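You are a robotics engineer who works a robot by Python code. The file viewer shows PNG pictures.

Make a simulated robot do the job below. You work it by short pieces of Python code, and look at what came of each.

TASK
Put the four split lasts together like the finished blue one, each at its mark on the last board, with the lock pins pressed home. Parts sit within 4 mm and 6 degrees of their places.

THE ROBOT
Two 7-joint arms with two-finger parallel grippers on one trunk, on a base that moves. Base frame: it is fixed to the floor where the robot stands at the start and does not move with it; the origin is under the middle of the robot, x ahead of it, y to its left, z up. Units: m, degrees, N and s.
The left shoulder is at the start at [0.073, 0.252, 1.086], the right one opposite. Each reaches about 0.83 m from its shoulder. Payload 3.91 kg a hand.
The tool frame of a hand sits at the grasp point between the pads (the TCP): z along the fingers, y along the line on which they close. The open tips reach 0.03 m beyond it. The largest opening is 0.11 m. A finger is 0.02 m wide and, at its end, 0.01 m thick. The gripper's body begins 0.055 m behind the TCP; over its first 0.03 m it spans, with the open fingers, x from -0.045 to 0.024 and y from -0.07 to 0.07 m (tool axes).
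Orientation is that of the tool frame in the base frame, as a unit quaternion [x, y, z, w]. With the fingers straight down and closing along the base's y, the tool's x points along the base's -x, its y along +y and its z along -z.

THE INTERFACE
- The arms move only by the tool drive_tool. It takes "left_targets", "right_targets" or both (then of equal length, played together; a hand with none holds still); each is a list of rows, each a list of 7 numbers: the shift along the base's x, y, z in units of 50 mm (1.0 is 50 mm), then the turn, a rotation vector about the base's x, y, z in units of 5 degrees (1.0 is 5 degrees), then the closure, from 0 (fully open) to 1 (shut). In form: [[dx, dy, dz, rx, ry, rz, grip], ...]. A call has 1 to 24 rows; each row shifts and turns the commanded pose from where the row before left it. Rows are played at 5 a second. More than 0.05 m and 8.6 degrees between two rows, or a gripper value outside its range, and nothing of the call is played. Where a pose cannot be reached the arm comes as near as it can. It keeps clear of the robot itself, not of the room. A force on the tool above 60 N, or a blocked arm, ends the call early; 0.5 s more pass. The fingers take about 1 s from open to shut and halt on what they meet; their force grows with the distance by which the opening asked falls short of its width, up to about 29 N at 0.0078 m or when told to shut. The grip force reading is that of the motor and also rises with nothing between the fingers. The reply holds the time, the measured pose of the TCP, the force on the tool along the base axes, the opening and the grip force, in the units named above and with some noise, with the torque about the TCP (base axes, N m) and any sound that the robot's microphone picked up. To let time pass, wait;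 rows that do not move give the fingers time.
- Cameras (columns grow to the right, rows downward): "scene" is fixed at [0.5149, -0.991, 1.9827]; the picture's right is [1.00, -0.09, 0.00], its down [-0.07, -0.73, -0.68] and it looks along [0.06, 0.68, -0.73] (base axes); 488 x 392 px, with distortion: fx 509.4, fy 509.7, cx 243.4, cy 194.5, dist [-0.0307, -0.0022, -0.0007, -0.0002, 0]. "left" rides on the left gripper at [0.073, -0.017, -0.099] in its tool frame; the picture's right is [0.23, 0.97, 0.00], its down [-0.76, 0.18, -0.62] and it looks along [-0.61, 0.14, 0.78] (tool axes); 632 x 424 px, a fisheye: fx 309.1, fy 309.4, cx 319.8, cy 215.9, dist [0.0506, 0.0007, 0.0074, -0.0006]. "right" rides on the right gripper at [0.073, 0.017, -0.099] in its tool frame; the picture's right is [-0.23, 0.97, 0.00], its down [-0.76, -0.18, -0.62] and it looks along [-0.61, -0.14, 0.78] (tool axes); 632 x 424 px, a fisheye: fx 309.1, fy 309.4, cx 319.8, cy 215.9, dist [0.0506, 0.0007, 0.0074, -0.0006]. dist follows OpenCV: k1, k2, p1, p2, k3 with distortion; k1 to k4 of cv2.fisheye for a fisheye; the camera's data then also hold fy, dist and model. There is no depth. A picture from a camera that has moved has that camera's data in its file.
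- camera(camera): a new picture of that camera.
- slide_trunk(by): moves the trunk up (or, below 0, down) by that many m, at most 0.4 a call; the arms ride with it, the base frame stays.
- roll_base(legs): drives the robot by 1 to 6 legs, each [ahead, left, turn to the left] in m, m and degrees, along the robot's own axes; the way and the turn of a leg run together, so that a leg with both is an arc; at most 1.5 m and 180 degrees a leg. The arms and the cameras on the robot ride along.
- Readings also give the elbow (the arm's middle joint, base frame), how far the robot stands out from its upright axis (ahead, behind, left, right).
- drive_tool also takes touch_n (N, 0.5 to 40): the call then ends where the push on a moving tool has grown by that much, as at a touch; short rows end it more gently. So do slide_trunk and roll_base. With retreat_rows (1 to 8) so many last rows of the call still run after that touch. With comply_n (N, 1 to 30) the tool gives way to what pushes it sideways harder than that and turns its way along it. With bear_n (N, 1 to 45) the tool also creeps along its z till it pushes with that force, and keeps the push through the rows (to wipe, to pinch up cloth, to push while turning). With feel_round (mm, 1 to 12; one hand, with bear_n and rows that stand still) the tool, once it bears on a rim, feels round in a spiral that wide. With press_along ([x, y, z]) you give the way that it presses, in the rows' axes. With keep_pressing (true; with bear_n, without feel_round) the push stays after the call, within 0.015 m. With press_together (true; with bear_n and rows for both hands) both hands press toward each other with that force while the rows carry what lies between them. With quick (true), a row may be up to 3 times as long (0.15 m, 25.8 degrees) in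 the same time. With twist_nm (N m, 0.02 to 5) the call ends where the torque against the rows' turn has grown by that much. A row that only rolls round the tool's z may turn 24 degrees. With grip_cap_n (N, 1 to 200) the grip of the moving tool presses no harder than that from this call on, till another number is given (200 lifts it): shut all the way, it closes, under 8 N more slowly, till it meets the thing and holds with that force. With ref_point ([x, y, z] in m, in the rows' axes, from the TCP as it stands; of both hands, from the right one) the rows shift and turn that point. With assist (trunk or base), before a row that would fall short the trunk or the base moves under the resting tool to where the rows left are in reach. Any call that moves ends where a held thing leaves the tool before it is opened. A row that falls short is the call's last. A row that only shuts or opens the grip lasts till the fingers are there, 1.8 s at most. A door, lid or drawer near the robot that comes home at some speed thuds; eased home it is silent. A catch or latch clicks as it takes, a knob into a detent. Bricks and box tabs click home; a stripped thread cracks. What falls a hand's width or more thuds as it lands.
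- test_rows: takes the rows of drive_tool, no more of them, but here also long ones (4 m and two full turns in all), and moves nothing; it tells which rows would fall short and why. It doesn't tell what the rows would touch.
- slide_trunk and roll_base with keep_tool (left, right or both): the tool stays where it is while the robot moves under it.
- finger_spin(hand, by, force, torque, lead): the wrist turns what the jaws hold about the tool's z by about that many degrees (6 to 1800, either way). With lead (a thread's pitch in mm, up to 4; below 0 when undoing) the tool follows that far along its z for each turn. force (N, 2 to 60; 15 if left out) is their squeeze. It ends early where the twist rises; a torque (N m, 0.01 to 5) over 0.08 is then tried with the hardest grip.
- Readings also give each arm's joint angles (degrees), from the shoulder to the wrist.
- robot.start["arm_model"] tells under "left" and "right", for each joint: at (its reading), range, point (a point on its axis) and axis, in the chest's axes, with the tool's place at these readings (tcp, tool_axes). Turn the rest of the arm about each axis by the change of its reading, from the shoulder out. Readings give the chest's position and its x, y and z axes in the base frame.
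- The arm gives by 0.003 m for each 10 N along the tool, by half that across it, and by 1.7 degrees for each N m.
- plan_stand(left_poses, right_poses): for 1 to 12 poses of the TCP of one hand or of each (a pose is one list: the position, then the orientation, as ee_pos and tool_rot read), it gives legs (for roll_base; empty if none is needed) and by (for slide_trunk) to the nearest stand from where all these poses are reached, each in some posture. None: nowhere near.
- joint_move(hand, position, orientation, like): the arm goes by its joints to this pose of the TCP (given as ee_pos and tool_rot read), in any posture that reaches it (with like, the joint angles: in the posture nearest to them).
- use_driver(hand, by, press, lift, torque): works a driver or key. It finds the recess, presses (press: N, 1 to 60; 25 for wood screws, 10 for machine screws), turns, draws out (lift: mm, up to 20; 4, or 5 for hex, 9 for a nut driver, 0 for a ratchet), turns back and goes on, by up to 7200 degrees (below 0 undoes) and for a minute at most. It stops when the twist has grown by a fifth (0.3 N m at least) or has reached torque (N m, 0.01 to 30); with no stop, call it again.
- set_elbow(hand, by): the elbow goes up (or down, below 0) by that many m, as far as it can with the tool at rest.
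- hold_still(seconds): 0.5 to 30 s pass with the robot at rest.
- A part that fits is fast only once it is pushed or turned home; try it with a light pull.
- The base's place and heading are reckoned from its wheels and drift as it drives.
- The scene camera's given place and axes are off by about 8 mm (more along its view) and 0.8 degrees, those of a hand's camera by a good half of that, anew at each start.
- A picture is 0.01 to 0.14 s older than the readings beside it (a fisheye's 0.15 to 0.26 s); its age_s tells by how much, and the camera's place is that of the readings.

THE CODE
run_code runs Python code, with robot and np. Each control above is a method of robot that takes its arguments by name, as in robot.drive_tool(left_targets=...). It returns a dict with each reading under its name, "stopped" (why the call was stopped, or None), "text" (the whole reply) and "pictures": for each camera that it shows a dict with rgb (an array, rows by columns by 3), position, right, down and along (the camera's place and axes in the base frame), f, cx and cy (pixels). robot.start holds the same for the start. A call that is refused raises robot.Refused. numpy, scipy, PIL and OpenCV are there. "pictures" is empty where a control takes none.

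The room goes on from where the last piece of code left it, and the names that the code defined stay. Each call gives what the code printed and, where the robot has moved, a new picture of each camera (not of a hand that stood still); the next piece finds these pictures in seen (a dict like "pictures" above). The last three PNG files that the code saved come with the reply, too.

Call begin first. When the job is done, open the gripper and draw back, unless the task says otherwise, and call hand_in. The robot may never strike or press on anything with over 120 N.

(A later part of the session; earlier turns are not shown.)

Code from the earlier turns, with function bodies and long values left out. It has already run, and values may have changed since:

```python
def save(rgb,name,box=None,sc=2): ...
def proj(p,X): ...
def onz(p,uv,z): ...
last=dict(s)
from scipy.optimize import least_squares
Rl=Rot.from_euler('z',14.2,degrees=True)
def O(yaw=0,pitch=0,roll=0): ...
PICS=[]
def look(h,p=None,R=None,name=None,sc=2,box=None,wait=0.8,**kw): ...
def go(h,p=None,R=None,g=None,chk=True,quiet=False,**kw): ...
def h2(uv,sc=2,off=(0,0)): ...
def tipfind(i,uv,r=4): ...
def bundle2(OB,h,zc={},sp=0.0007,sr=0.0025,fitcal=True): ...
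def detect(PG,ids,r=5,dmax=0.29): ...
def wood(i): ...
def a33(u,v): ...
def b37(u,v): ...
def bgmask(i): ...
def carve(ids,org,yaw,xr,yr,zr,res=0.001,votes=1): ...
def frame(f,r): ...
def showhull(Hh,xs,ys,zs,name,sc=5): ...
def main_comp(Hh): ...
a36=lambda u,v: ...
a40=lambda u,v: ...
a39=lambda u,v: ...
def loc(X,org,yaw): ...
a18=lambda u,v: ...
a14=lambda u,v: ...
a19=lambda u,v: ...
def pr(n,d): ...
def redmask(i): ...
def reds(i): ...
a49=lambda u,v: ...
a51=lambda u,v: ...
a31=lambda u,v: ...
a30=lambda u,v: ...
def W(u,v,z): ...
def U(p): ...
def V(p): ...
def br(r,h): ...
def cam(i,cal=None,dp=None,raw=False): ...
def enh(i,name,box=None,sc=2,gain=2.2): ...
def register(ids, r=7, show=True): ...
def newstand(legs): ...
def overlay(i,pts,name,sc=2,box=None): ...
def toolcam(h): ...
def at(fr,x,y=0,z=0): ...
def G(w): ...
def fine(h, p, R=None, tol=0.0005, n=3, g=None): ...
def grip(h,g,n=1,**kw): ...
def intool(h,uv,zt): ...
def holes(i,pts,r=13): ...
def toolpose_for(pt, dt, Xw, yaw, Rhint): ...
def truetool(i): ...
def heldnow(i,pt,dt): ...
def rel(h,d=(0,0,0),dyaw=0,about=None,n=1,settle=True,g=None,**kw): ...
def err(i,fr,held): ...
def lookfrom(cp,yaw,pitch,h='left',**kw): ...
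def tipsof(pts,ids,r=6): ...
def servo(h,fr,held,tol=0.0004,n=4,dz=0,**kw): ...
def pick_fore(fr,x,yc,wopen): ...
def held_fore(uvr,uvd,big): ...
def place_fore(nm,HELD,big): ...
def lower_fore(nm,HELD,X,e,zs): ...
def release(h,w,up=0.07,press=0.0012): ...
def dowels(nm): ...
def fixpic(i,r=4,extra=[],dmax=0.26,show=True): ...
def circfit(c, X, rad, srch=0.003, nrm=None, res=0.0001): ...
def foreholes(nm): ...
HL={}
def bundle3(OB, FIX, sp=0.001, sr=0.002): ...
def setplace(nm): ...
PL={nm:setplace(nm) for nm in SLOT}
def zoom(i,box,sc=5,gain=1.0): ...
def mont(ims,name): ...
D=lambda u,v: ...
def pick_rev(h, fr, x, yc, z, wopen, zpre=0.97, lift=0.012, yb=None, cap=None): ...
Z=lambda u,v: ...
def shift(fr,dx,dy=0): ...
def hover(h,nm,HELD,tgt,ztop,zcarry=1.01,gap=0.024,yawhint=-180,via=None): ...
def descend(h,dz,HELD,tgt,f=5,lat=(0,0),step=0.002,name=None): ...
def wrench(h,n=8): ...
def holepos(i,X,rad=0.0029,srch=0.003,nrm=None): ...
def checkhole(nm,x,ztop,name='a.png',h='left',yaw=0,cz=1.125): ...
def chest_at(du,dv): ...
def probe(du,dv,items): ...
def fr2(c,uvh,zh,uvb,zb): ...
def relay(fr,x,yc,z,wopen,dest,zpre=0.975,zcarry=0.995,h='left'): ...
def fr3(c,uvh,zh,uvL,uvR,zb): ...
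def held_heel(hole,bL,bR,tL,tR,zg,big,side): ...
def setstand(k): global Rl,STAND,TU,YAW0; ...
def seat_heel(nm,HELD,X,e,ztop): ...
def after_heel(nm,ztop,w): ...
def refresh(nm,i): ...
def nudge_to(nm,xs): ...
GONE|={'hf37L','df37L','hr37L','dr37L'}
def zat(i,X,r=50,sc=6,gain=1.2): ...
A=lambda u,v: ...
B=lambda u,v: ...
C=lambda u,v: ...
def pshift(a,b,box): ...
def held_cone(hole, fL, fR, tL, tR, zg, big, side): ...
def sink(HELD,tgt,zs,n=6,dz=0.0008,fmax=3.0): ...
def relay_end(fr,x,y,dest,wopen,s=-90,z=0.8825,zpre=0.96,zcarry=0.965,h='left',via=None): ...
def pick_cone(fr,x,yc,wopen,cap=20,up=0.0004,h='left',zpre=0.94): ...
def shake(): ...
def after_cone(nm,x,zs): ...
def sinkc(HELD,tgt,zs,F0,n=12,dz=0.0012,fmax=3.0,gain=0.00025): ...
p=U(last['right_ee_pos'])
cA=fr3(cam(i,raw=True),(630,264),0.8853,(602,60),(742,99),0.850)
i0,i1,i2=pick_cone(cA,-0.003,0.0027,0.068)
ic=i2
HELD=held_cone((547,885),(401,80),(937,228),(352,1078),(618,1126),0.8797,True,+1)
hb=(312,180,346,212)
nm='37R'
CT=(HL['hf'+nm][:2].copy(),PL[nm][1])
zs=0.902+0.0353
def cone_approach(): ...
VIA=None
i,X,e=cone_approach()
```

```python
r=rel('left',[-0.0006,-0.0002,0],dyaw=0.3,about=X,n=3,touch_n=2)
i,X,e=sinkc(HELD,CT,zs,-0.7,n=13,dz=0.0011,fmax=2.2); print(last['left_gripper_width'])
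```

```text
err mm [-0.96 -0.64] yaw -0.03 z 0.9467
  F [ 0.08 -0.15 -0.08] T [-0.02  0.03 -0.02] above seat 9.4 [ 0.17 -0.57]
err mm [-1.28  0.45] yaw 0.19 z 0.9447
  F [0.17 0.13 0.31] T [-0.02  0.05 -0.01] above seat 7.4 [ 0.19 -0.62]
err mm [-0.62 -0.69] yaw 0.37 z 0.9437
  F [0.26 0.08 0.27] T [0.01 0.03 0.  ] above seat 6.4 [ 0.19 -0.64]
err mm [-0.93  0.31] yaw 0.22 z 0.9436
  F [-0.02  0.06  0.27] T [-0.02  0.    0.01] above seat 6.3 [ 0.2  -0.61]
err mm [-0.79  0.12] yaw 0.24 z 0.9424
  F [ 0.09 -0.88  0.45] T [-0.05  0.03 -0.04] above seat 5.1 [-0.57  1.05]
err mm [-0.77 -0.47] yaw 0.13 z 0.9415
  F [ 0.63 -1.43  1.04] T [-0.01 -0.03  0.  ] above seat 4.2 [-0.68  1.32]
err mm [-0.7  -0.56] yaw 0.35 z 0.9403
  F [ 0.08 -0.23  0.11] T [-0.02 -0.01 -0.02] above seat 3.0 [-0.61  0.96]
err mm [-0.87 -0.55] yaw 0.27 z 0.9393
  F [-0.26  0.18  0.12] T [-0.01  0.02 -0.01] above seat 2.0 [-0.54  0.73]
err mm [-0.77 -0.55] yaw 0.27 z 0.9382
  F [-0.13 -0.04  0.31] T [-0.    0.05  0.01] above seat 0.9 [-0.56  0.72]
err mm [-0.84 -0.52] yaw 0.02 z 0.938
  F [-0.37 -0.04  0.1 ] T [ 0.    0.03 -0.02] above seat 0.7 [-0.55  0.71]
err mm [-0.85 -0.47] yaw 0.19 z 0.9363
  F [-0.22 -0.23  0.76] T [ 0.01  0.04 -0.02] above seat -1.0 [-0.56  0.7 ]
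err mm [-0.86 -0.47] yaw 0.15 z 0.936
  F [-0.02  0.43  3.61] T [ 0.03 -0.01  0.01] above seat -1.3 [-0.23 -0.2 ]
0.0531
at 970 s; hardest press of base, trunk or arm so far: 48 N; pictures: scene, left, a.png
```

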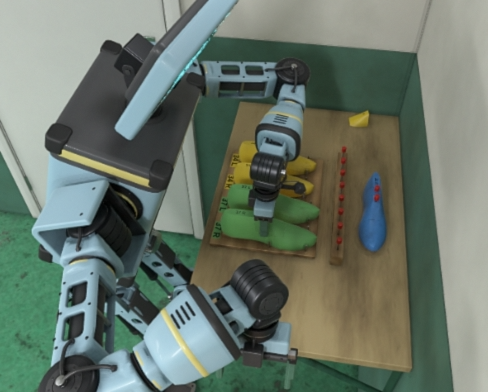

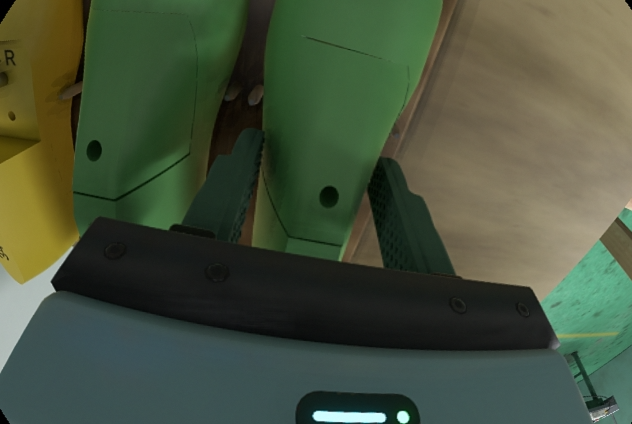

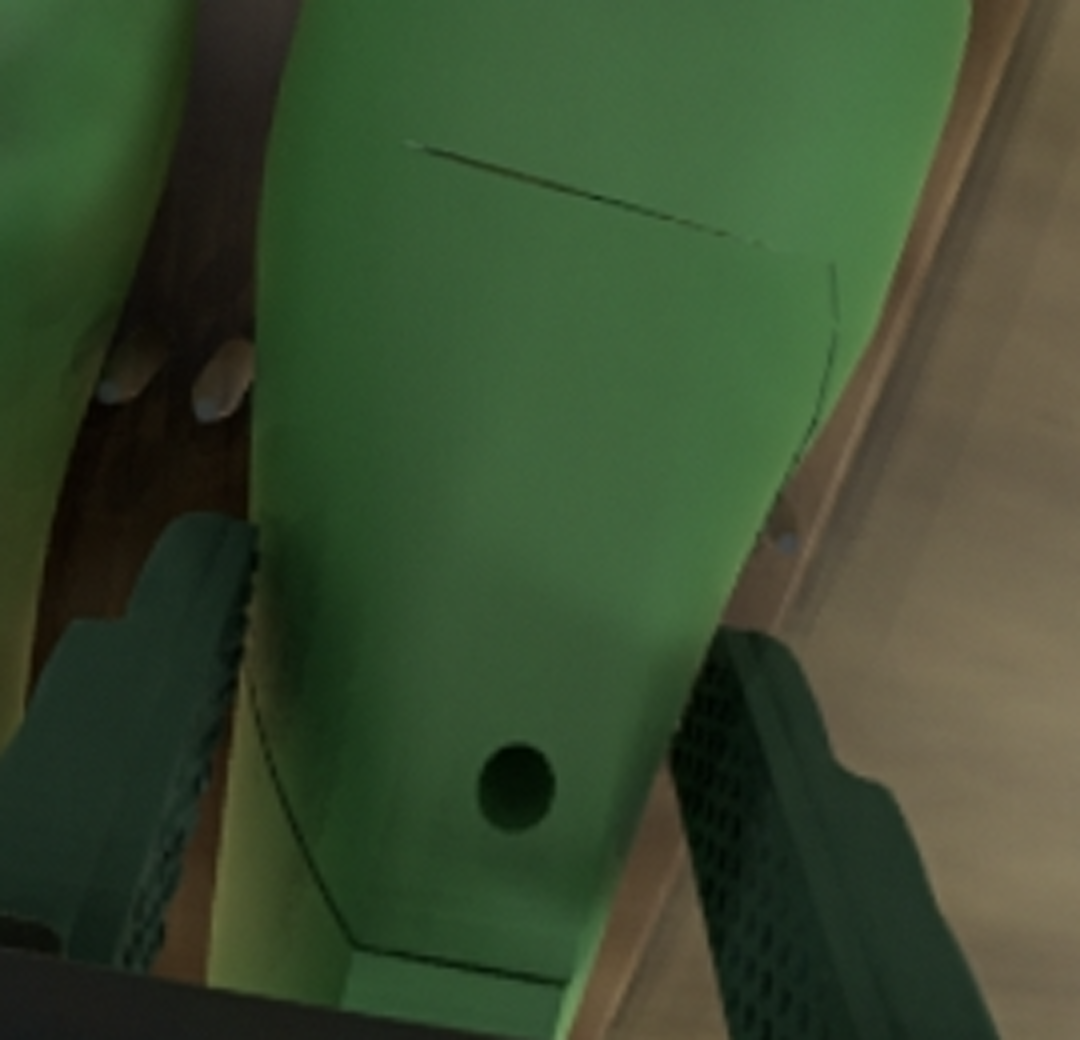

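```python
release('left',0.070,up=0.08,press=0)
i=after_cone('37R',0.0307,zs)
go('left',(0.86,0.22,1.04),O(0,0),g=G(0.078),quiet=True)
go('left',(0.90,0.40,1.02),O(60,-10),step=0.025,quiet=True); br(last,'left')
i=look('left',(0.91,0.53,0.97),O(90,-20),name='b.png',step=0.02); br(last,'left')
```

```text
grip w 0.0704 f 0.0 F [ 0.8  0.3 -0.3]
fix 283 n 6 dp mm [ 0.7  0.2 -0.6] deg [-0.   -0.   -0.15] res 0.2
top hole [ 29.6   0.7 937.3] 0.29 0.0031959999999999996 cam [  29.9   -0.9 1125.6]
heel hole [ -0.7   1.4 949.5] (0.34009480476379395, np.float64(0.0034980000000000002)) was [ -1.    1.5 949.5] cone hole [ 30.1   1.2 937.3]
l uvz [0.8997 0.4039 1.0242] ypr [ 60.2 -10.4   0.1] F [ 0.1  0.1 -0.4] T [-0.01  0.02 -0.02] w 0.0783 gf 0.0 q [119  54 -99  79  85 -88  86] elb [0.592 0.478 1.217]
l uvz [0.9077 0.5282 0.9692] ypr [ 90.  -19.6   0. ] F [-1.  -0.  -0.2] T [0.   0.   0.01] w 0.0783 gf 0.0 q [ 114   52 -105   58   79  -83   99] elb [0.601 0.466 1.196]
at 988 s; hardest press of base, trunk or arm so far: 48 N; pictures: scene, left, a.png, b.png
```

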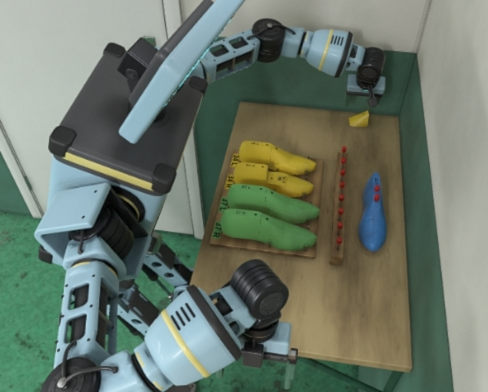

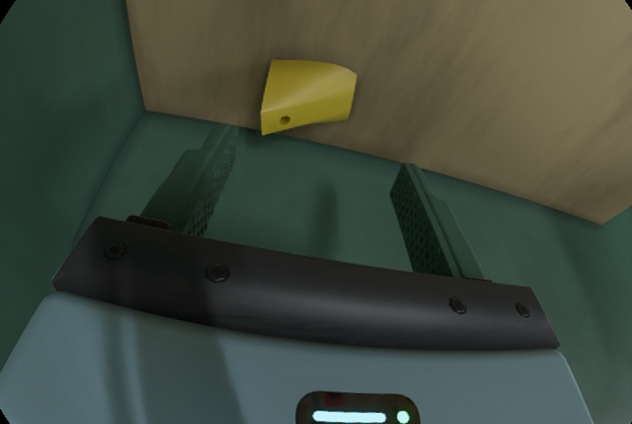

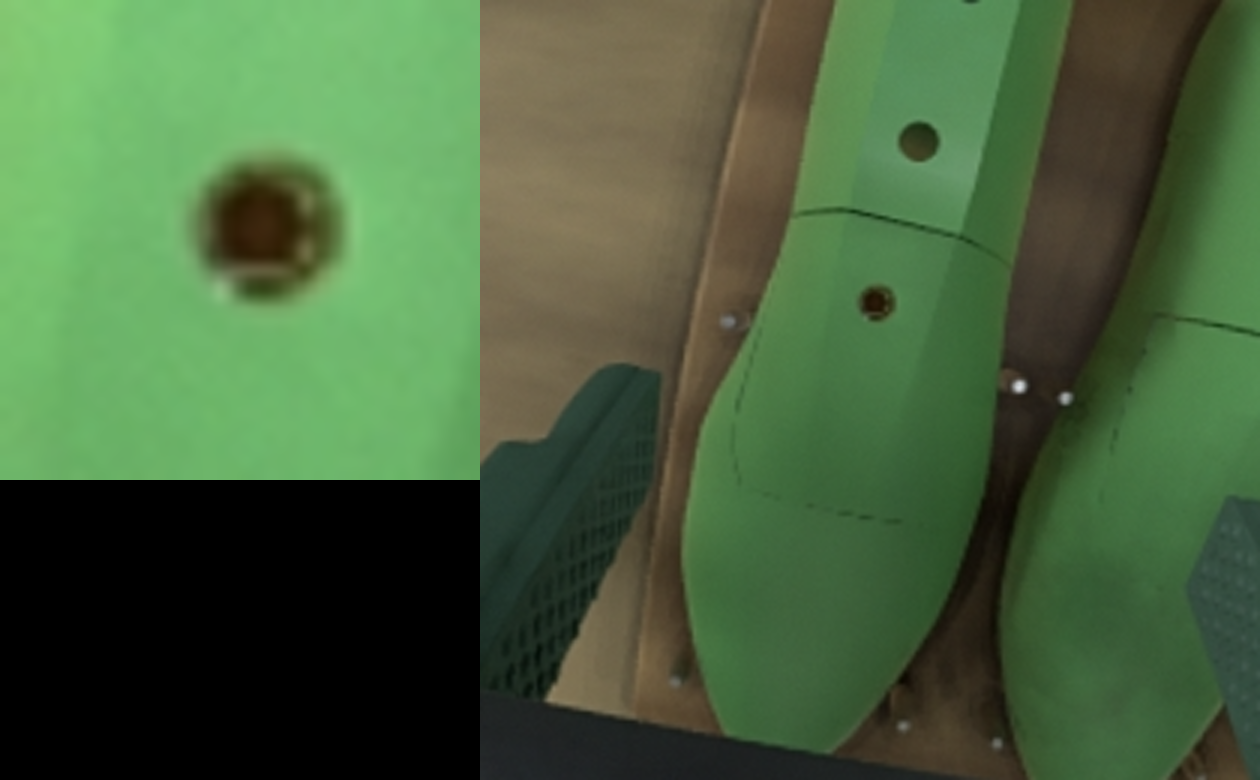

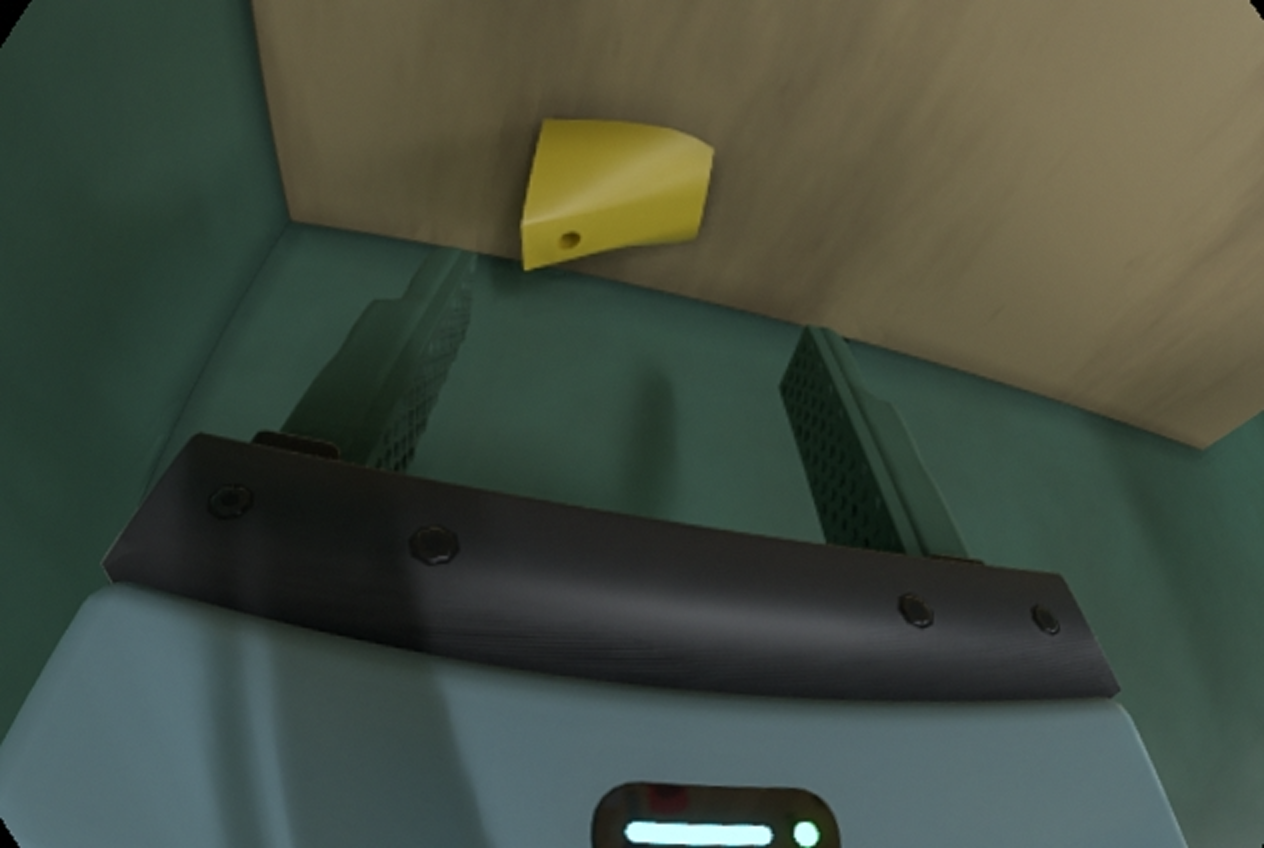

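```python
c=cam(i)
obs=[((569,240),(0,0,0.882)),((544,119),(-0.0142,0.0262,0.850)),((713,150),(0.046,0.0217,0.850)),((522,224),(-0.0142,0.011,0.890)),((524,270),(-0.0142,-0.0088,0.890))]
def fitfr(c,obs,x0):
    f=lambda x:np.concatenate([proj(c,at((x[:2],x[2]),*m))[0]-h2(uv) for uv,m in obs])
    o=least_squares(f,x0,x_scale=[1e-3,1e-3,1]); print(o.x,o.fun.round(1)); return o.x[:2],o.x[2]
cD=fitfr(c,obs,[0.9288,0.5682,180.])
for uv in ((292,221),(600,279),(900,352),(1203,448)): print(onz(c,h2(uv),0.85)[0])
print(at(cD,0.0158,0.0005,0.883))
```

```text
[  0.9294   0.5695 187.6155] [-0.1 -0.8 -0.2  0.7  0.3  0.2 -0.2  0.2  0.2 -0.5]
[1.0541 0.6138 0.85  ]
[0.9138 0.6166 0.85  ]
[0.7655 0.6172 0.85  ]
[0.4927 0.6189 0.85  ]
[0.9138 0.5669 0.883 ]
at 988 s; hardest press of base, trunk or arm so far: 48 N; pictures: none, as the robot has not moved
```

```python
Rg=O(cD[1]-90,-23); pg=at(cD,0.0158,0.005,0.883); ax=(Rl*Rg).apply([0,0,1.])
go('left',pg-ax*0.05,Rg,g=G(0.076),step=0.012,touch_n=4); fine('left',pg-ax*0.05,Rg,n=2)
r=go('left',pg,Rg,step=0.005,touch_n=3); print(r['stopped'])
if not r['stopped']: fine('left',pg,Rg,n=1)
i0=look('left',name='a.png',wait=0.6); br(last,'left')
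```

```text
l uvz [0.9179 0.5419 0.9285] ypr [ 97.2 -23.1  -0. ] F [-0.2  0.1  0.1] T [-0.04 -0.    0.  ] w 0.0761 gf 0.1 q [ 108   46 -105   46   78  -81  102] elb [0.628 0.438 1.168]
l uvz [0.915  0.5631 0.8848] ypr [ 97.6 -22.6   0.1] F [0.6 0.  0.6] T [ 0.02 -0.05 -0.01] w 0.0761 gf 0.0 q [ 103   42 -106   36   80  -74   97] elb [0.634 0.423 1.145]
None
l uvz [0.9153 0.5624 0.884 ] ypr [ 97.9 -23.1  -0.4] F [ 0.3 -0.4  0.8] T [-0.01  0.02 -0.02] w 0.0761 gf 0.1 q [ 103   43 -106   37   80  -74   99] elb [0.636 0.426 1.143]
at 994 s; hardest press of base, trunk or arm so far: 48 N; pictures: scene, left, a.png
```

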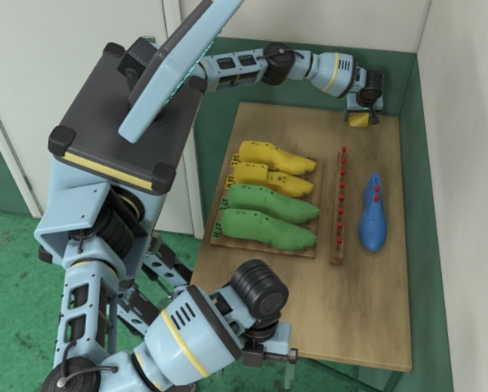

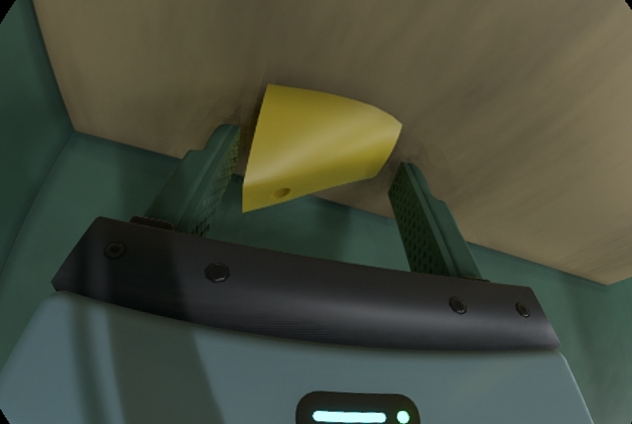

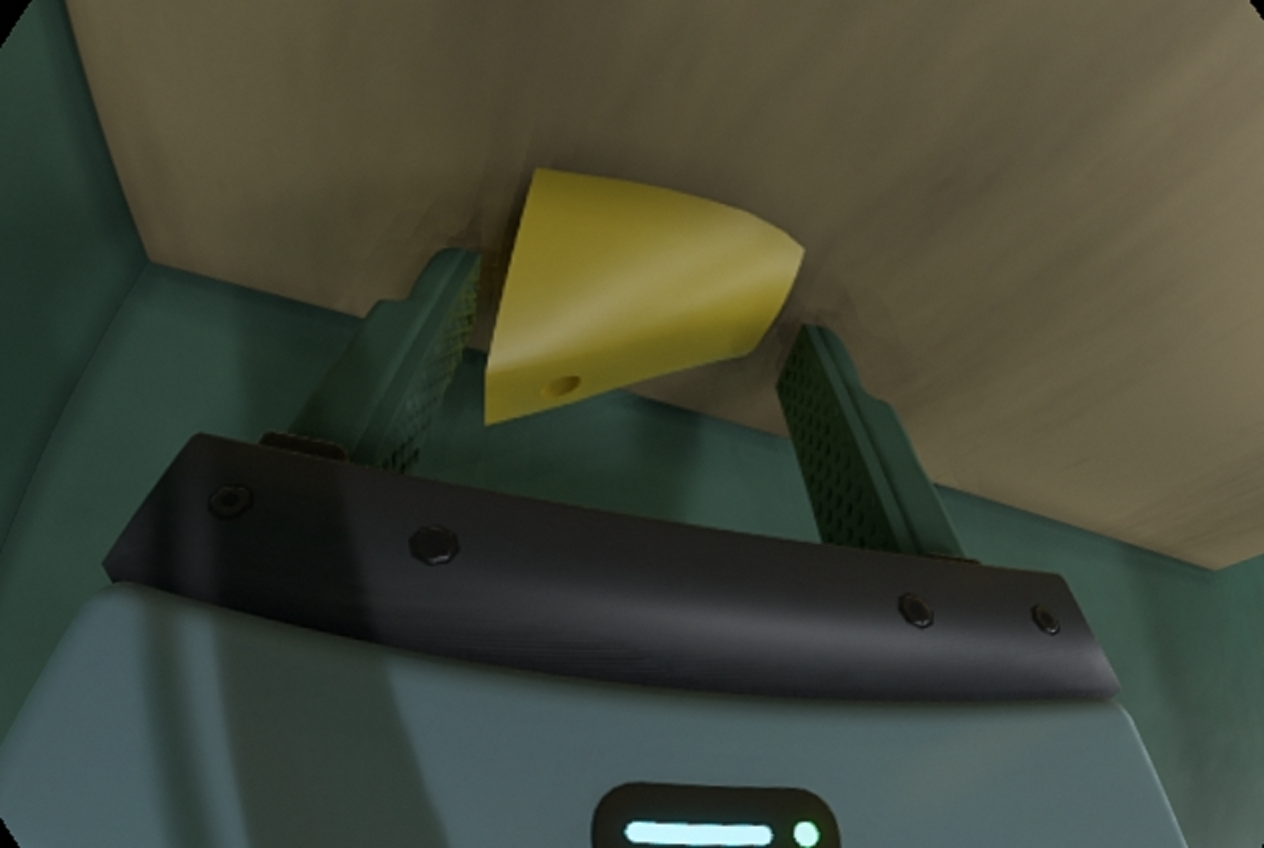

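```python
r=rel('left',[0,0,-0.004],n=6,touch_n=2.5)
if r['stopped']: rel('left',[0,0,0.0006])
i0=look('left',wait=0.5); grip('left',1.0,2,grip_cap_n=15); i1=look('left',wait=0.5); pz=U(last['left_ee_pos']); print(pz,last['left_mean force'])
rel('left',[0,-0.003,0.009],n=4); ic=look('left',wait=0.8); print(last['left_mean force'],last['left_gripper_width']); hb=(262,175,300,205)
rel('left',[0,-0.03,0],n=3)
i=shake()
mont([zoom(k,(170,20,480,260),2,1.2) for k in (i1,i)],'a.png')
```

```text
l uvz [0.9154 0.5614 0.8818] ypr [ 97.9 -23.1  -0.4] F [-0.1 -0.2  0.1] T [-0.02  0.    0.02] w 0.0761 gf 0.1 q [ 102   43 -106   37   80  -74   99] elb [0.634 0.427 1.144]
  >> stopped in row 6 (left hand): the force on the tool changed by as much as was asked; the commanded pose now lies on the row's line, as far along as the tool got
grip w 0.0586 f 13.8 F [0.4 0.9 0.6]
[0.9151 0.5623 0.8818] [-0.1, -0.03, 0.1]
[0.09, -0.02, -0.39] 0.0586
after shake 0.0586 [-0.01, -0.03, -0.43] [-0.04  0.06]
at 1007 s; hardest press of base, trunk or arm so far: 48 N; pictures: scene, left, a.png
```

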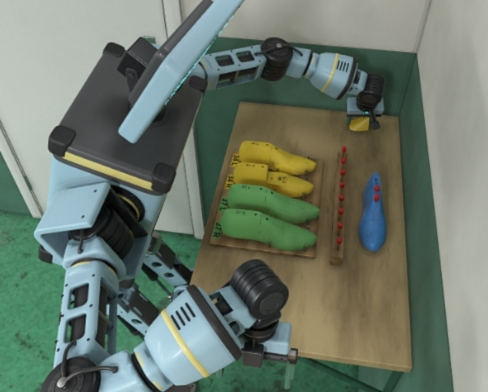

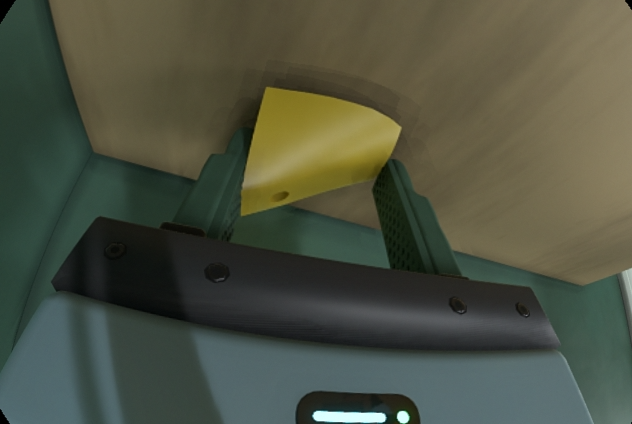

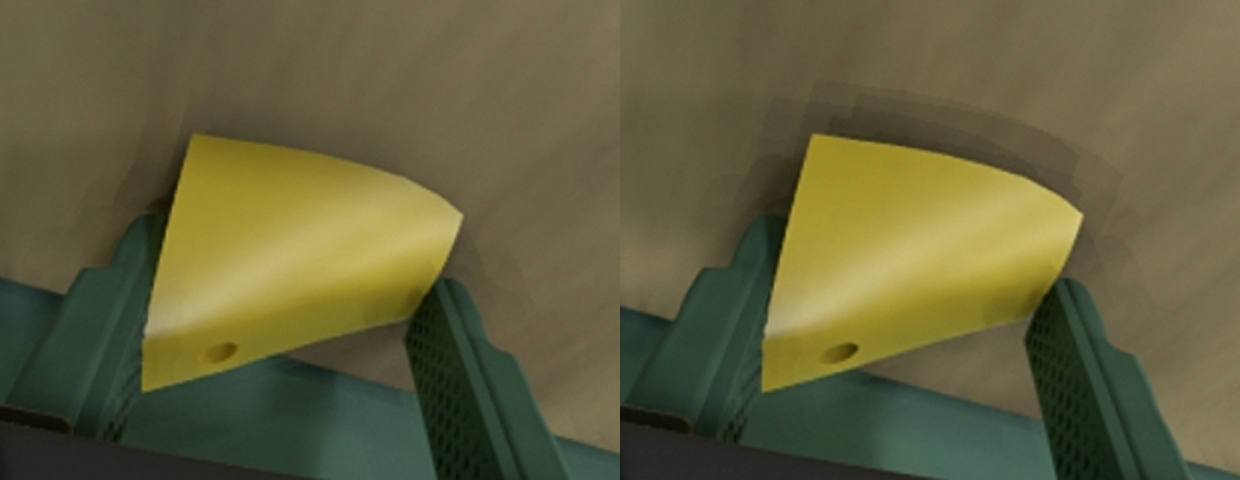

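```python
go('left',(0.91,0.50,1.0),step=0.02,quiet=True)
go('left',(0.88,0.25,1.0),O(70,-23),step=0.025,quiet=True); br(last,'left')
go('left',(0.84,0.02,1.0),O(-20,-23),step=0.025,quiet=True); br(last,'left')
RA=(np.array([0.72,-0.13]),0.)
go('left',at(RA,0.0158,0.005,1.0),O(-90,-23),step=0.025,quiet=True); br(last,'left')
go('left',at(RA,0.0158,0.005,pz[2]+0.009),O(-90,-23),step=0.02,quiet=True); fine('left',at(RA,0.0158,0.005,pz[2]+0.009),O(-90,-23),n=1)
r=rel('left',[0,0,-0.014],n=10,touch_n=3); print('down at',U(last['left_ee_pos'])[2]-pz[2])
if r['stopped']:
    release('left',0.076,up=0.07,press=0.0004)
    go('left',at(RA,0,0,0.96),O(-135),quiet=True)
    i=look('left',at(RA,0.0,0,0.94),O(-180),name='b.png',g=G(0.064)); br(last,'left')
```

```text
l uvz [0.8785 0.2484 0.998 ] ypr [ 70.  -22.9   0. ] F [-0.3  0.  -0.3] T [0.   0.03 0.02] w 0.0586 gf 13.8 q [ 118   38 -103   93   76  -94  125] elb [0.65  0.407 1.219]
l uvz [0.8385 0.0204 1.0018] ypr [-20.1 -22.9   0. ] F [-0.8  0.1 -0.8] T [-0.01  0.01 -0.01] w 0.0586 gf 13.8 q [ 118   26 -101  106   74  -70   65] elb [0.684 0.341 1.222]
l uvz [ 0.7369 -0.1248  1.0021] ypr [-90.3 -22.9   0.2] F [-0.3 -0.3 -0.8] T [-0.01 -0.03 -0.04] w 0.0586 gf 13.5 q [114  11 -96 100  92 -62  -1] elb [0.704 0.257 1.203]
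l uvz [ 0.735  -0.1224  0.8816] ypr [-89.7 -23.3  -0.1] F [-0.3  0.5  0.3] T [-0.01  0.02  0.  ] w 0.0586 gf 13.2 q [ 103    9 -104   96   81  -52   -1] elb [0.701 0.249 1.136]
  >> stopped in row 10 (left hand): the force on the tool changed by as much as was asked; the commanded pose now lies on the row's line, as far along as the tool got
down at -0.00019999999999997797
l uvz [ 0.7351 -0.1224  0.8816] ypr [-89.7 -23.3  -0.1] F [0.3 0.4 2.4] T [0.02 0.06 0.  ] w 0.0586 gf 13.4 q [ 103    9 -104   96   81  -52   -1] elb [0.701 0.249 1.136]
grip w 0.0753 f 0.2 F [-2.1  1.2  1.1]
l uvz [ 0.7199 -0.1314  0.9413] ypr [-179.9   -0.1    0.4] F [-0.2 -0.1  0.3] T [ 0.    0.02 -0.01] w 0.0648 gf 0.0 q [ 114   -4 -103   88   93  -77  -88] elb [0.701 0.172 1.197]
at 1030 s; hardest press of base, trunk or arm so far: 48 N; pictures: scene, left, b.png
```

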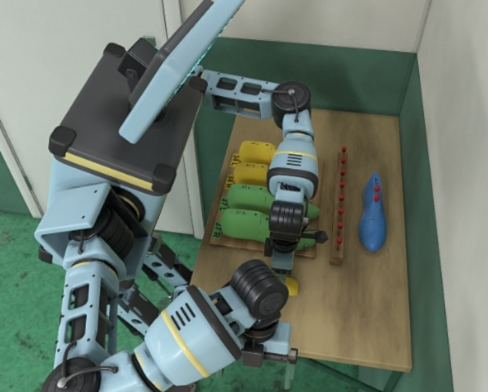

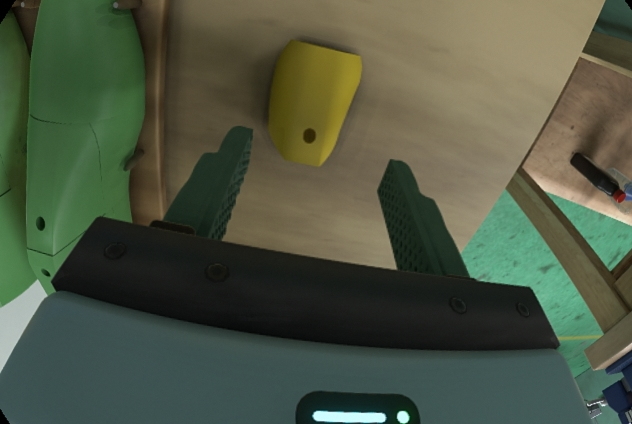

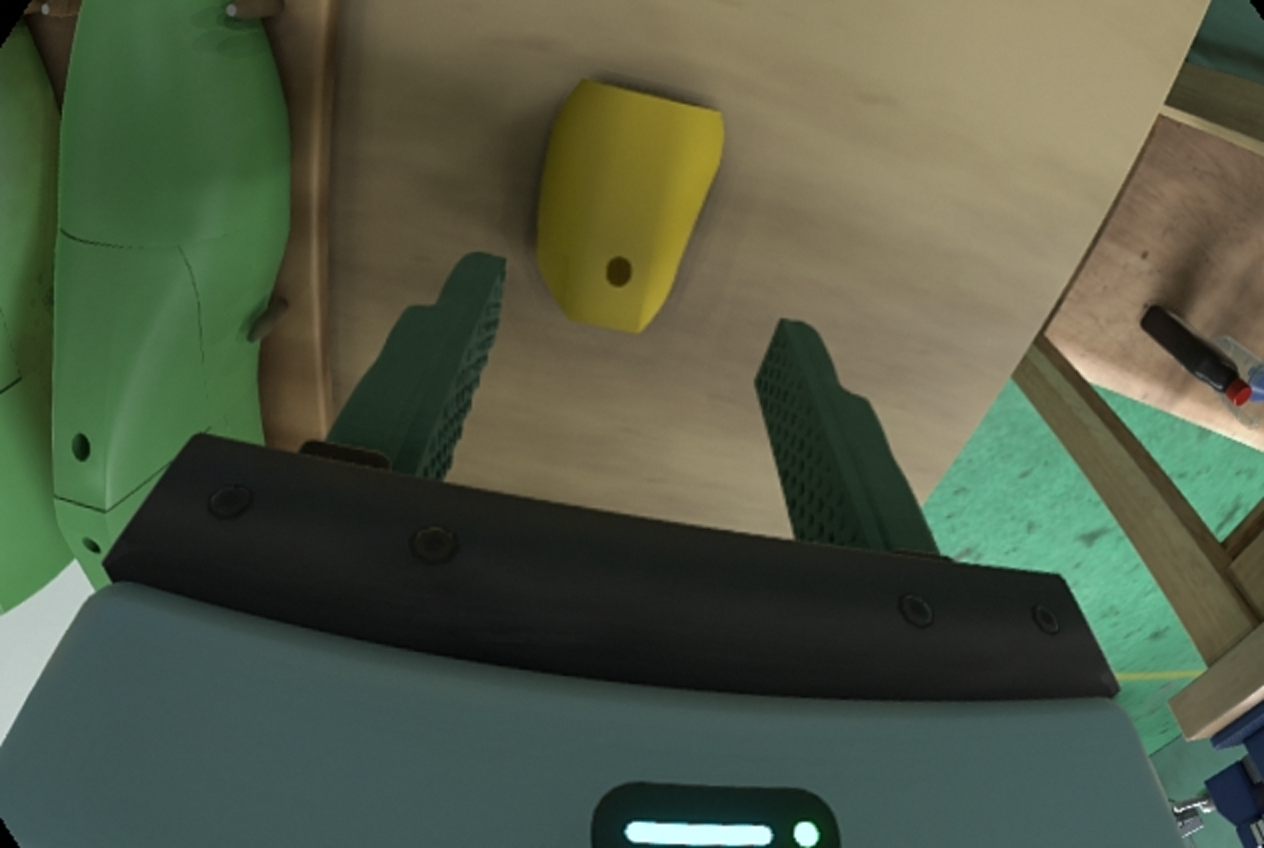

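```python
cD=fr3(cam(i),(619,271),0.882,(584,79),(722,112),0.850)
i0,i1,i2=pick_cone(cD,-0.002,0.0025,0.063,cap=18); ic=i2; hb=(310,183,344,215)
i=shake()
```

```text
(array([ 0.7186, -0.128 ]), np.float64(0.37953872371556147)) [ 45.8  21.6 850. ] [ 45.8 -20.9 850. ]
l uvz [ 0.7156 -0.1236  0.8799] ypr [-179.9    0.4    0.2] F [-0.6  0.4 -0.2] T [ 0.03 -0.01 -0.01] w 0.0635 gf 0.1 q [ 108   -4 -108   88   88  -72  -87] elb [0.702 0.171 1.167]
  >> stopped in row 10 (left hand): the force on the tool changed by as much as was asked; the commanded pose now lies on the row's line, as far along as the tool got
before [ 0.7156 -0.1236  0.8799] [0.04, -0.17, -0.03]
grip w 0.049 f 17.2 F [ 0.4  0.1 -0.4]
shut [ 0.7156 -0.1236  0.88  ] [-0.06, -0.18, 0.09] 0.0489
lifted [ 0.7154 -0.125   0.8861] [0.25, 0.07, -0.24] 0.0489 17.2
after shake 0.0489 [0.16, 0.06, -0.35] [ 0.05 -0.09]
at 1047 s; hardest press of base, trunk or arm so far: 48 N; pictures: scene, left, a.png, b.png
```

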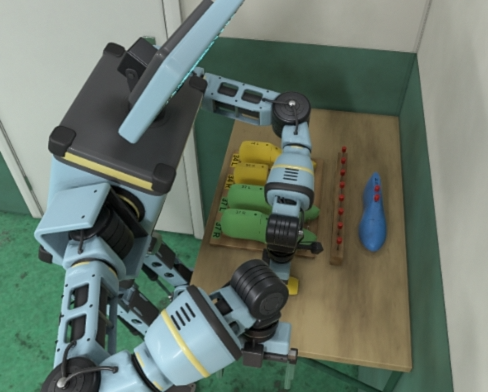

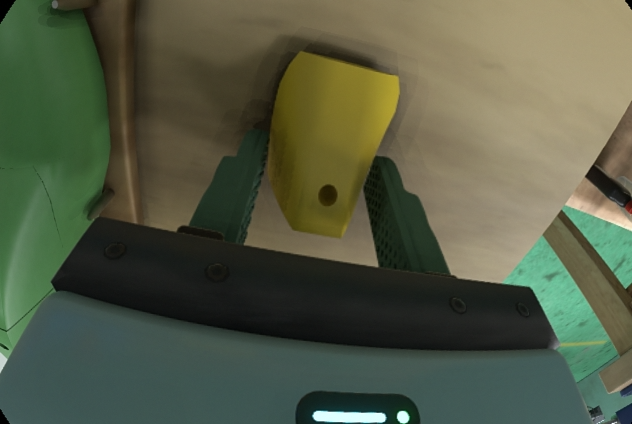

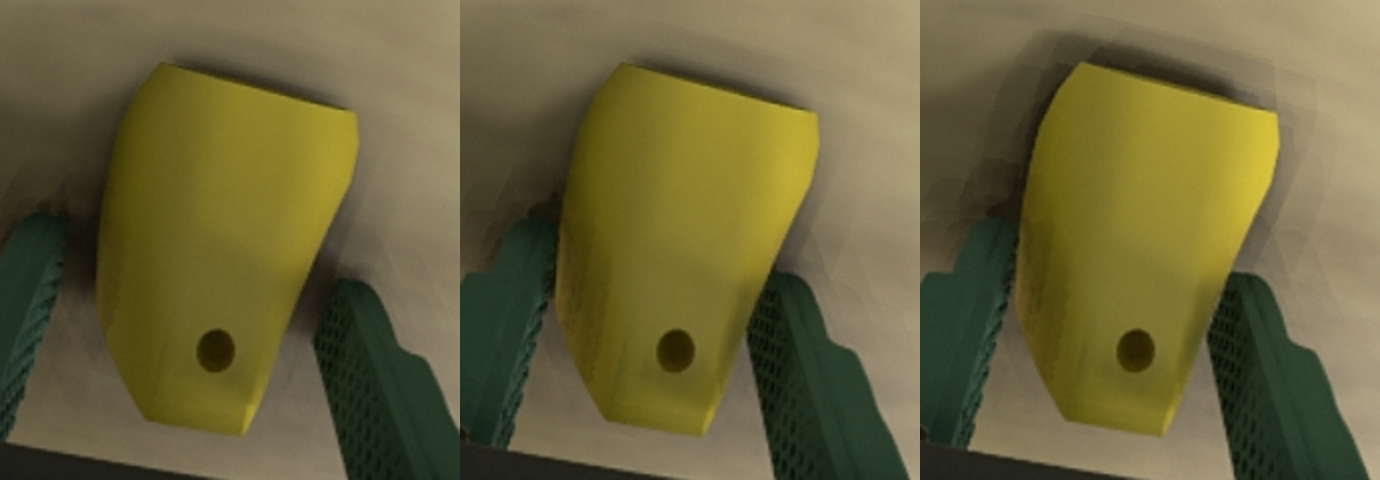

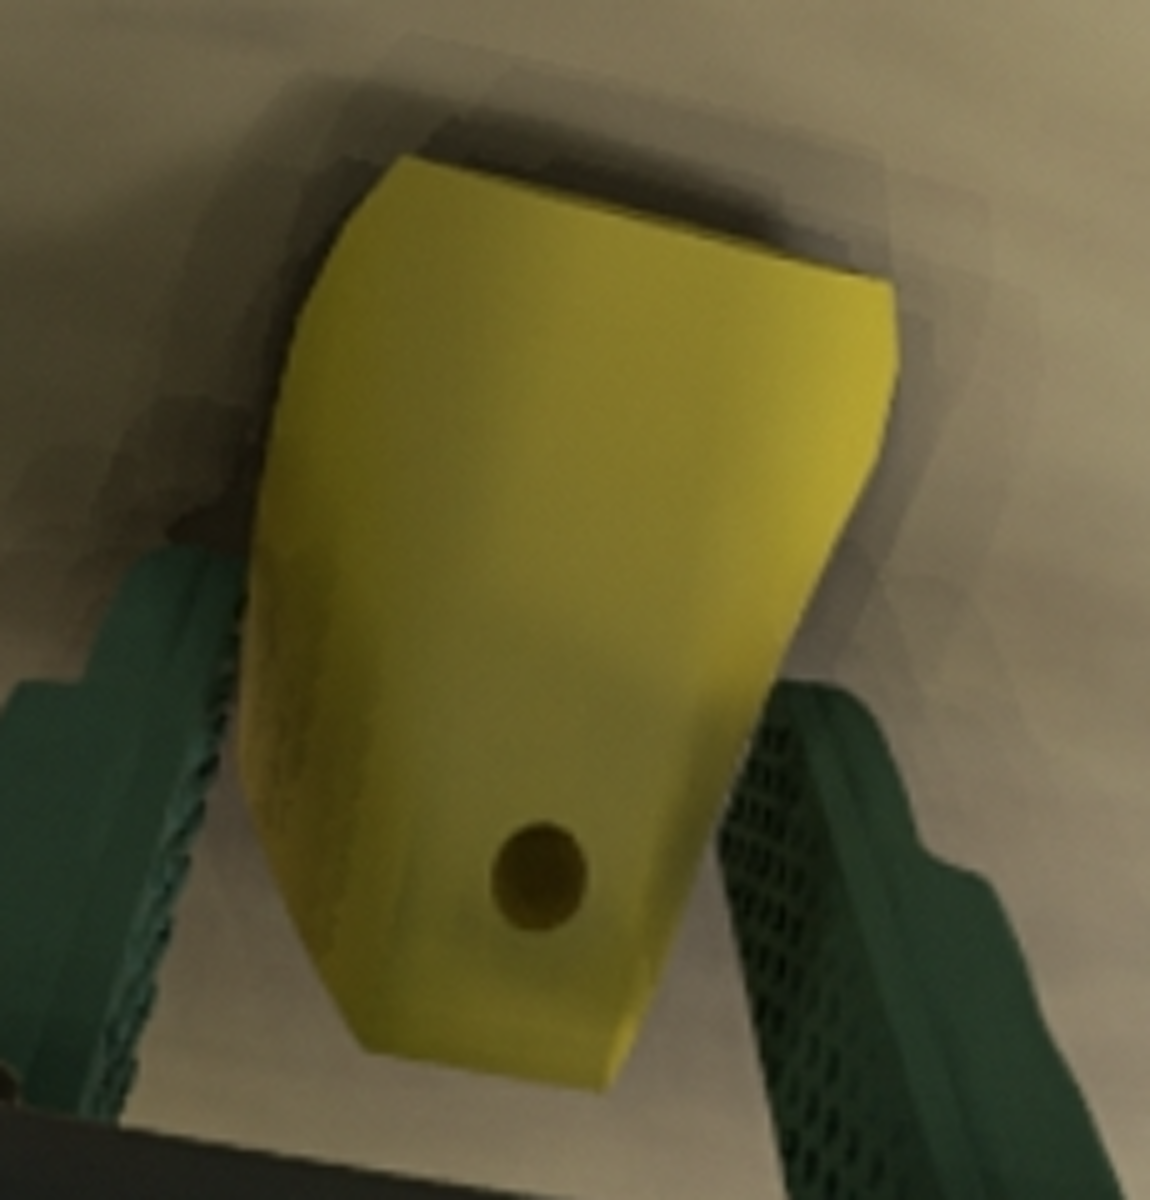

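```python
HELD=held_cone((539,876),(403,154),(891,283),(367,1050),(608,1092),0.8797,False,+1)
nm='34R'; CT=(HL['hf'+nm][:2].copy(),PL[nm][1]); zs=0.8987+0.032
GONE.update({'hf'+nm,'df'+nm})
VIA=[((0.73,0.1,1.0),O(-180))]
i,X,e=cone_approach()
```

```text
hole [ 1.6  3.6 -2.3] yaw 0.03 -0.24 widths 42.8 20.1
hole 0.0 0.0
fL 46.5 22.6
fR 46.5 -20.2
tL -14.3 10.7
tR -14.2 -9.4
fix 295 n 7 dp mm [-0.4  0.5 -1.2] deg [ 0.01 -0.04  0.02] res 0.28
err mm [-0.96  1.18] yaw 0.25 z 0.9806
err mm [-0.35 -1.66] yaw 0.16 z 0.961
err mm [-0.35 -0.2 ] yaw 0.16 z 0.9608
fix 297 n 7 dp mm [-0.9  0.3 -0.5] deg [ 0.01 -0.04  0.02] res 0.23
l uvz [0.6588 0.2122 0.9586] ypr [179.5  -0.1  -0.1] F [-0.7 -0.3 -0.3] T [ 0.   -0.01  0.03] w 0.0489 gf 17.3 q [ 118   61 -107  137   84  -80 -103] elb [0.562 0.5   1.204]
[ 0.11 -0.43] 0.0489
err mm [ 2.97 -0.11] yaw 0.23 z 0.9404
free F [ 0.   0.3 -0.8] T [ 0.01 -0.01  0.  ] w 0.0489
fix 299 n 8 dp mm [-0.2 -0.5 -0.6] deg [-0.03 -0.03  0.03] res 0.26
err mm [-0.91  0.73] yaw 0.21 z 0.9415
[ 0.0583 -0.0678 -0.28  ]
at 1063 s; hardest press of base, trunk or arm so far: 48 N; pictures: scene, left, a.png, b.png
```

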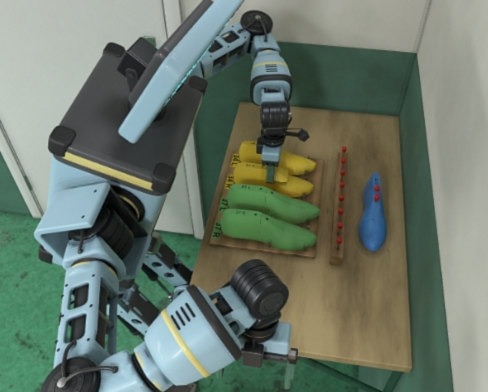

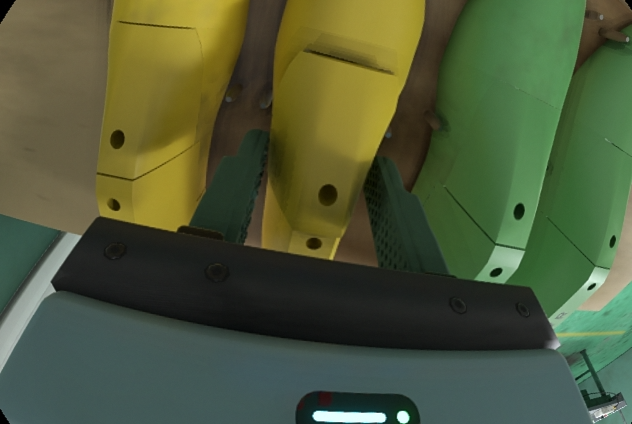

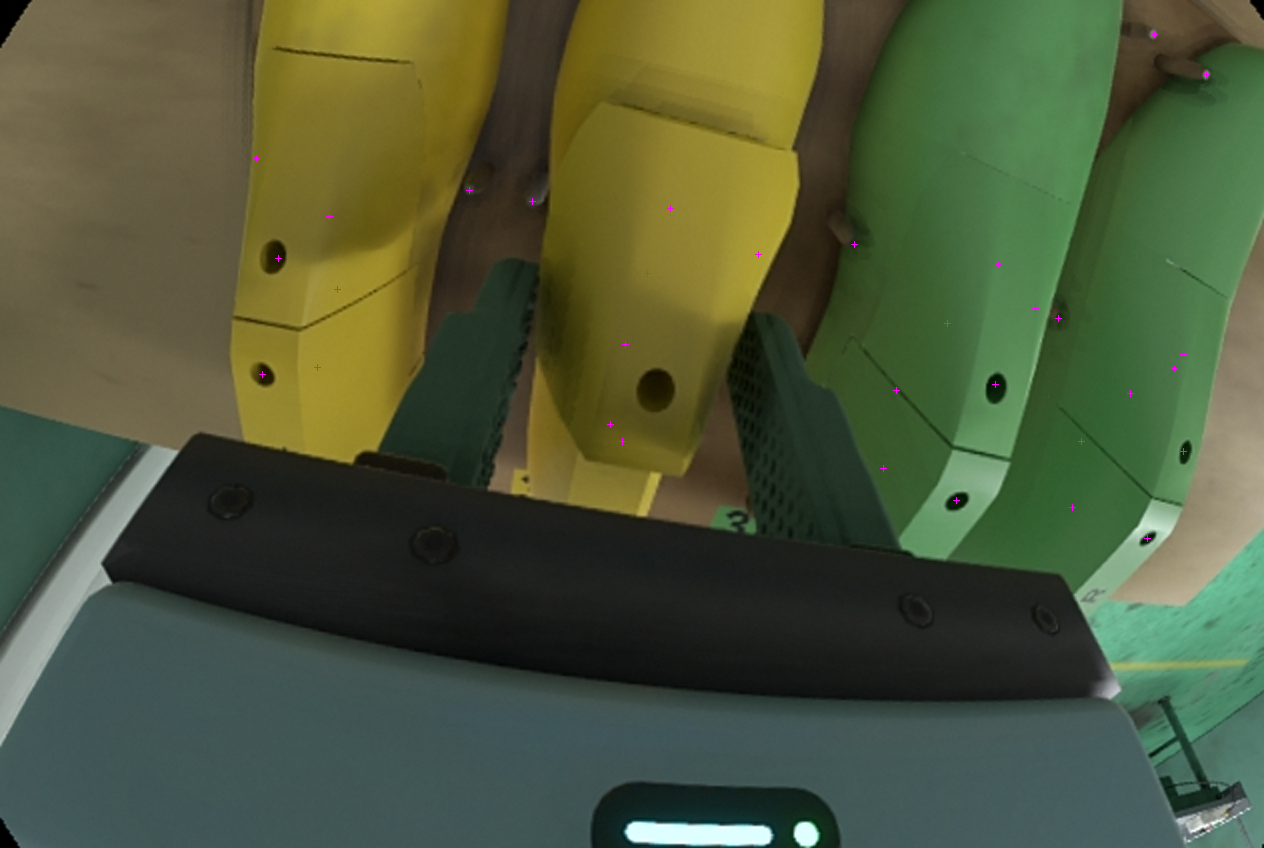

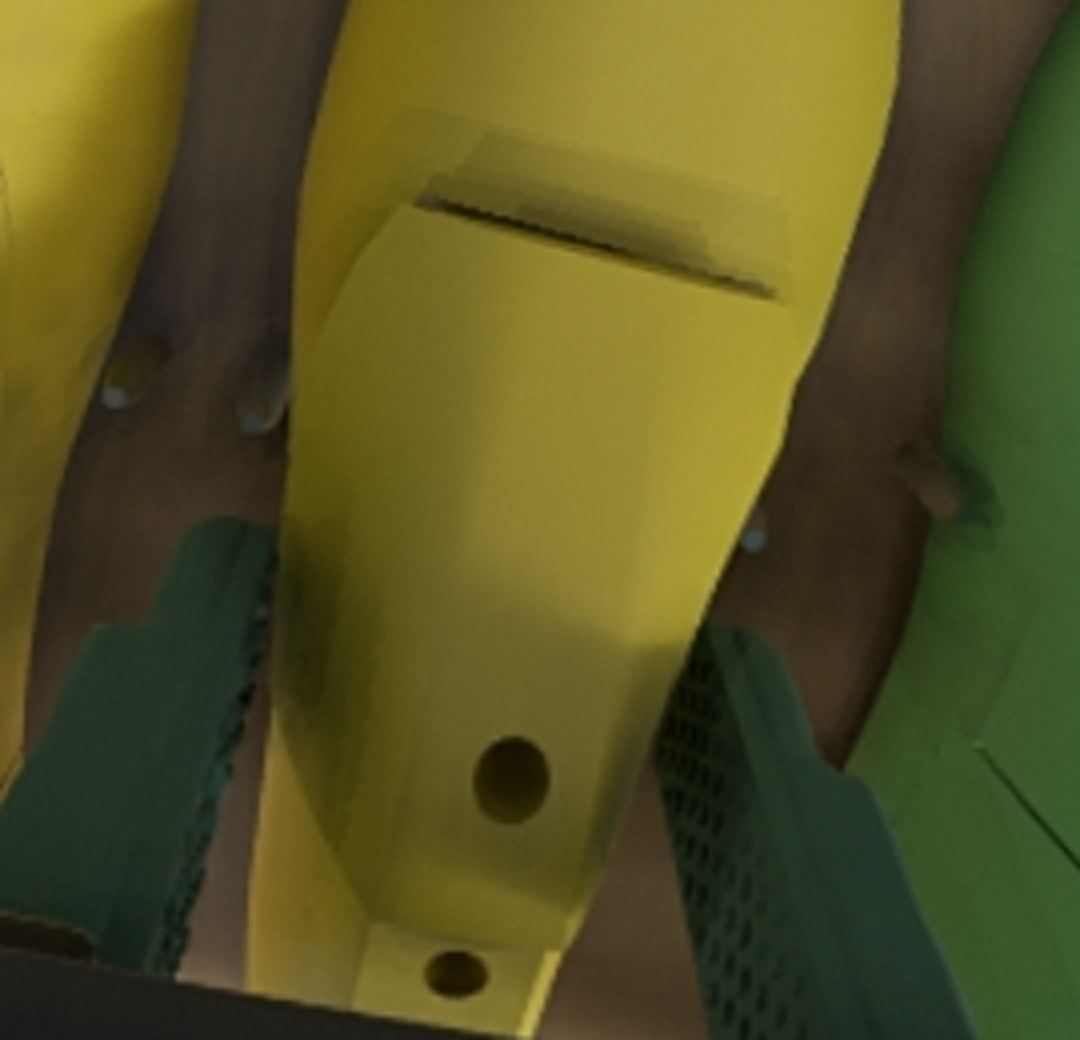

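```python
r=rel('left',[0,-0.0007,0],n=2,touch_n=2)
i,X,e=sinkc(HELD,CT,zs,-0.45,n=15,dz=0.0011,fmax=2.2); print(last['left_gripper_width'])
```

```text
err mm [-0.86  0.74] yaw 0.17 z 0.9404
  F [-0.06 -0.1  -0.06] T [-0.03  0.03 -0.03] above seat 9.7 [ 0.16 -0.57]
err mm [-0.7  -0.34] yaw 0.18 z 0.9392
  F [ 0.14 -0.04  0.26] T [-0.    0.02  0.  ] above seat 8.5 [ 0.15 -0.58]
err mm [-0.67 -0.29] yaw 0.17 z 0.9393
  F [-0.07 -0.59 -0.18] T [0. 0. 0.] above seat 8.6 [ 0.13 -0.6 ]
err mm [-1.01 -0.47] yaw 0.15 z 0.9378
  F [ 0.31 -0.54 -0.15] T [0.02 0.05 0.02] above seat 7.1 [ 0.13 -0.62]
err mm [-1.33 -0.57] yaw 0.22 z 0.9359
  F [-0.1   0.03  0.12] T [ 0.02 -0.    0.01] above seat 5.2 [ 0.13 -0.63]
err mm [-1.18 -1.34] yaw 0.22 z 0.9351
  F [0.23 0.13 0.14] T [0.01 0.   0.03] above seat 4.4 [ 0.15 -0.64]
err mm [-1.45 -1.38] yaw 0.23 z 0.9339
  F [-1.23 -0.14  0.61] T [ 0.02  0.03 -0.02] above seat 3.2 [ 0.13 -0.62]
err mm [-1.31 -0.22] yaw 0.13 z 0.9336
  F [-0.03 -0.07  0.1 ] T [-0.02  0.01 -0.01] above seat 2.9 [ 0.14 -0.65]
err mm [-1.5  -0.22] yaw 0.13 z 0.9322
  F [-0.04 -0.23 -0.26] T [-0.    0.02  0.04] above seat 1.5 [ 0.13 -0.67]
err mm [-1.55 -0.4 ] yaw 0.21 z 0.9305
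  F [-0.01  0.09  0.06] T [-0.06  0.    0.01] above seat -0.2 [ 0.17 -0.67]
err mm [-0.94 -0.43] yaw 0.21 z 0.9295
  F [-0.49 -0.52 -0.12] T [-0.03  0.02 -0.01] above seat -1.2 [ 0.16 -0.66]
err mm [-0.9  -0.46] yaw 0.26 z 0.9281
  F [-0.05 -0.08  0.41] T [-0.07 -0.05 -0.02] above seat -2.6 [ 0.05 -0.44]
err mm [-0.88 -0.35] yaw 0.24 z 0.9278
  F [-0.08  0.01  2.36] T [-0.04 -0.02 -0.02] above seat -2.9 [-0.22  0.2 ]
0.0488
at 1078 s; hardest press of base, trunk or arm so far: 48 N; pictures: scene, left, a.png
```

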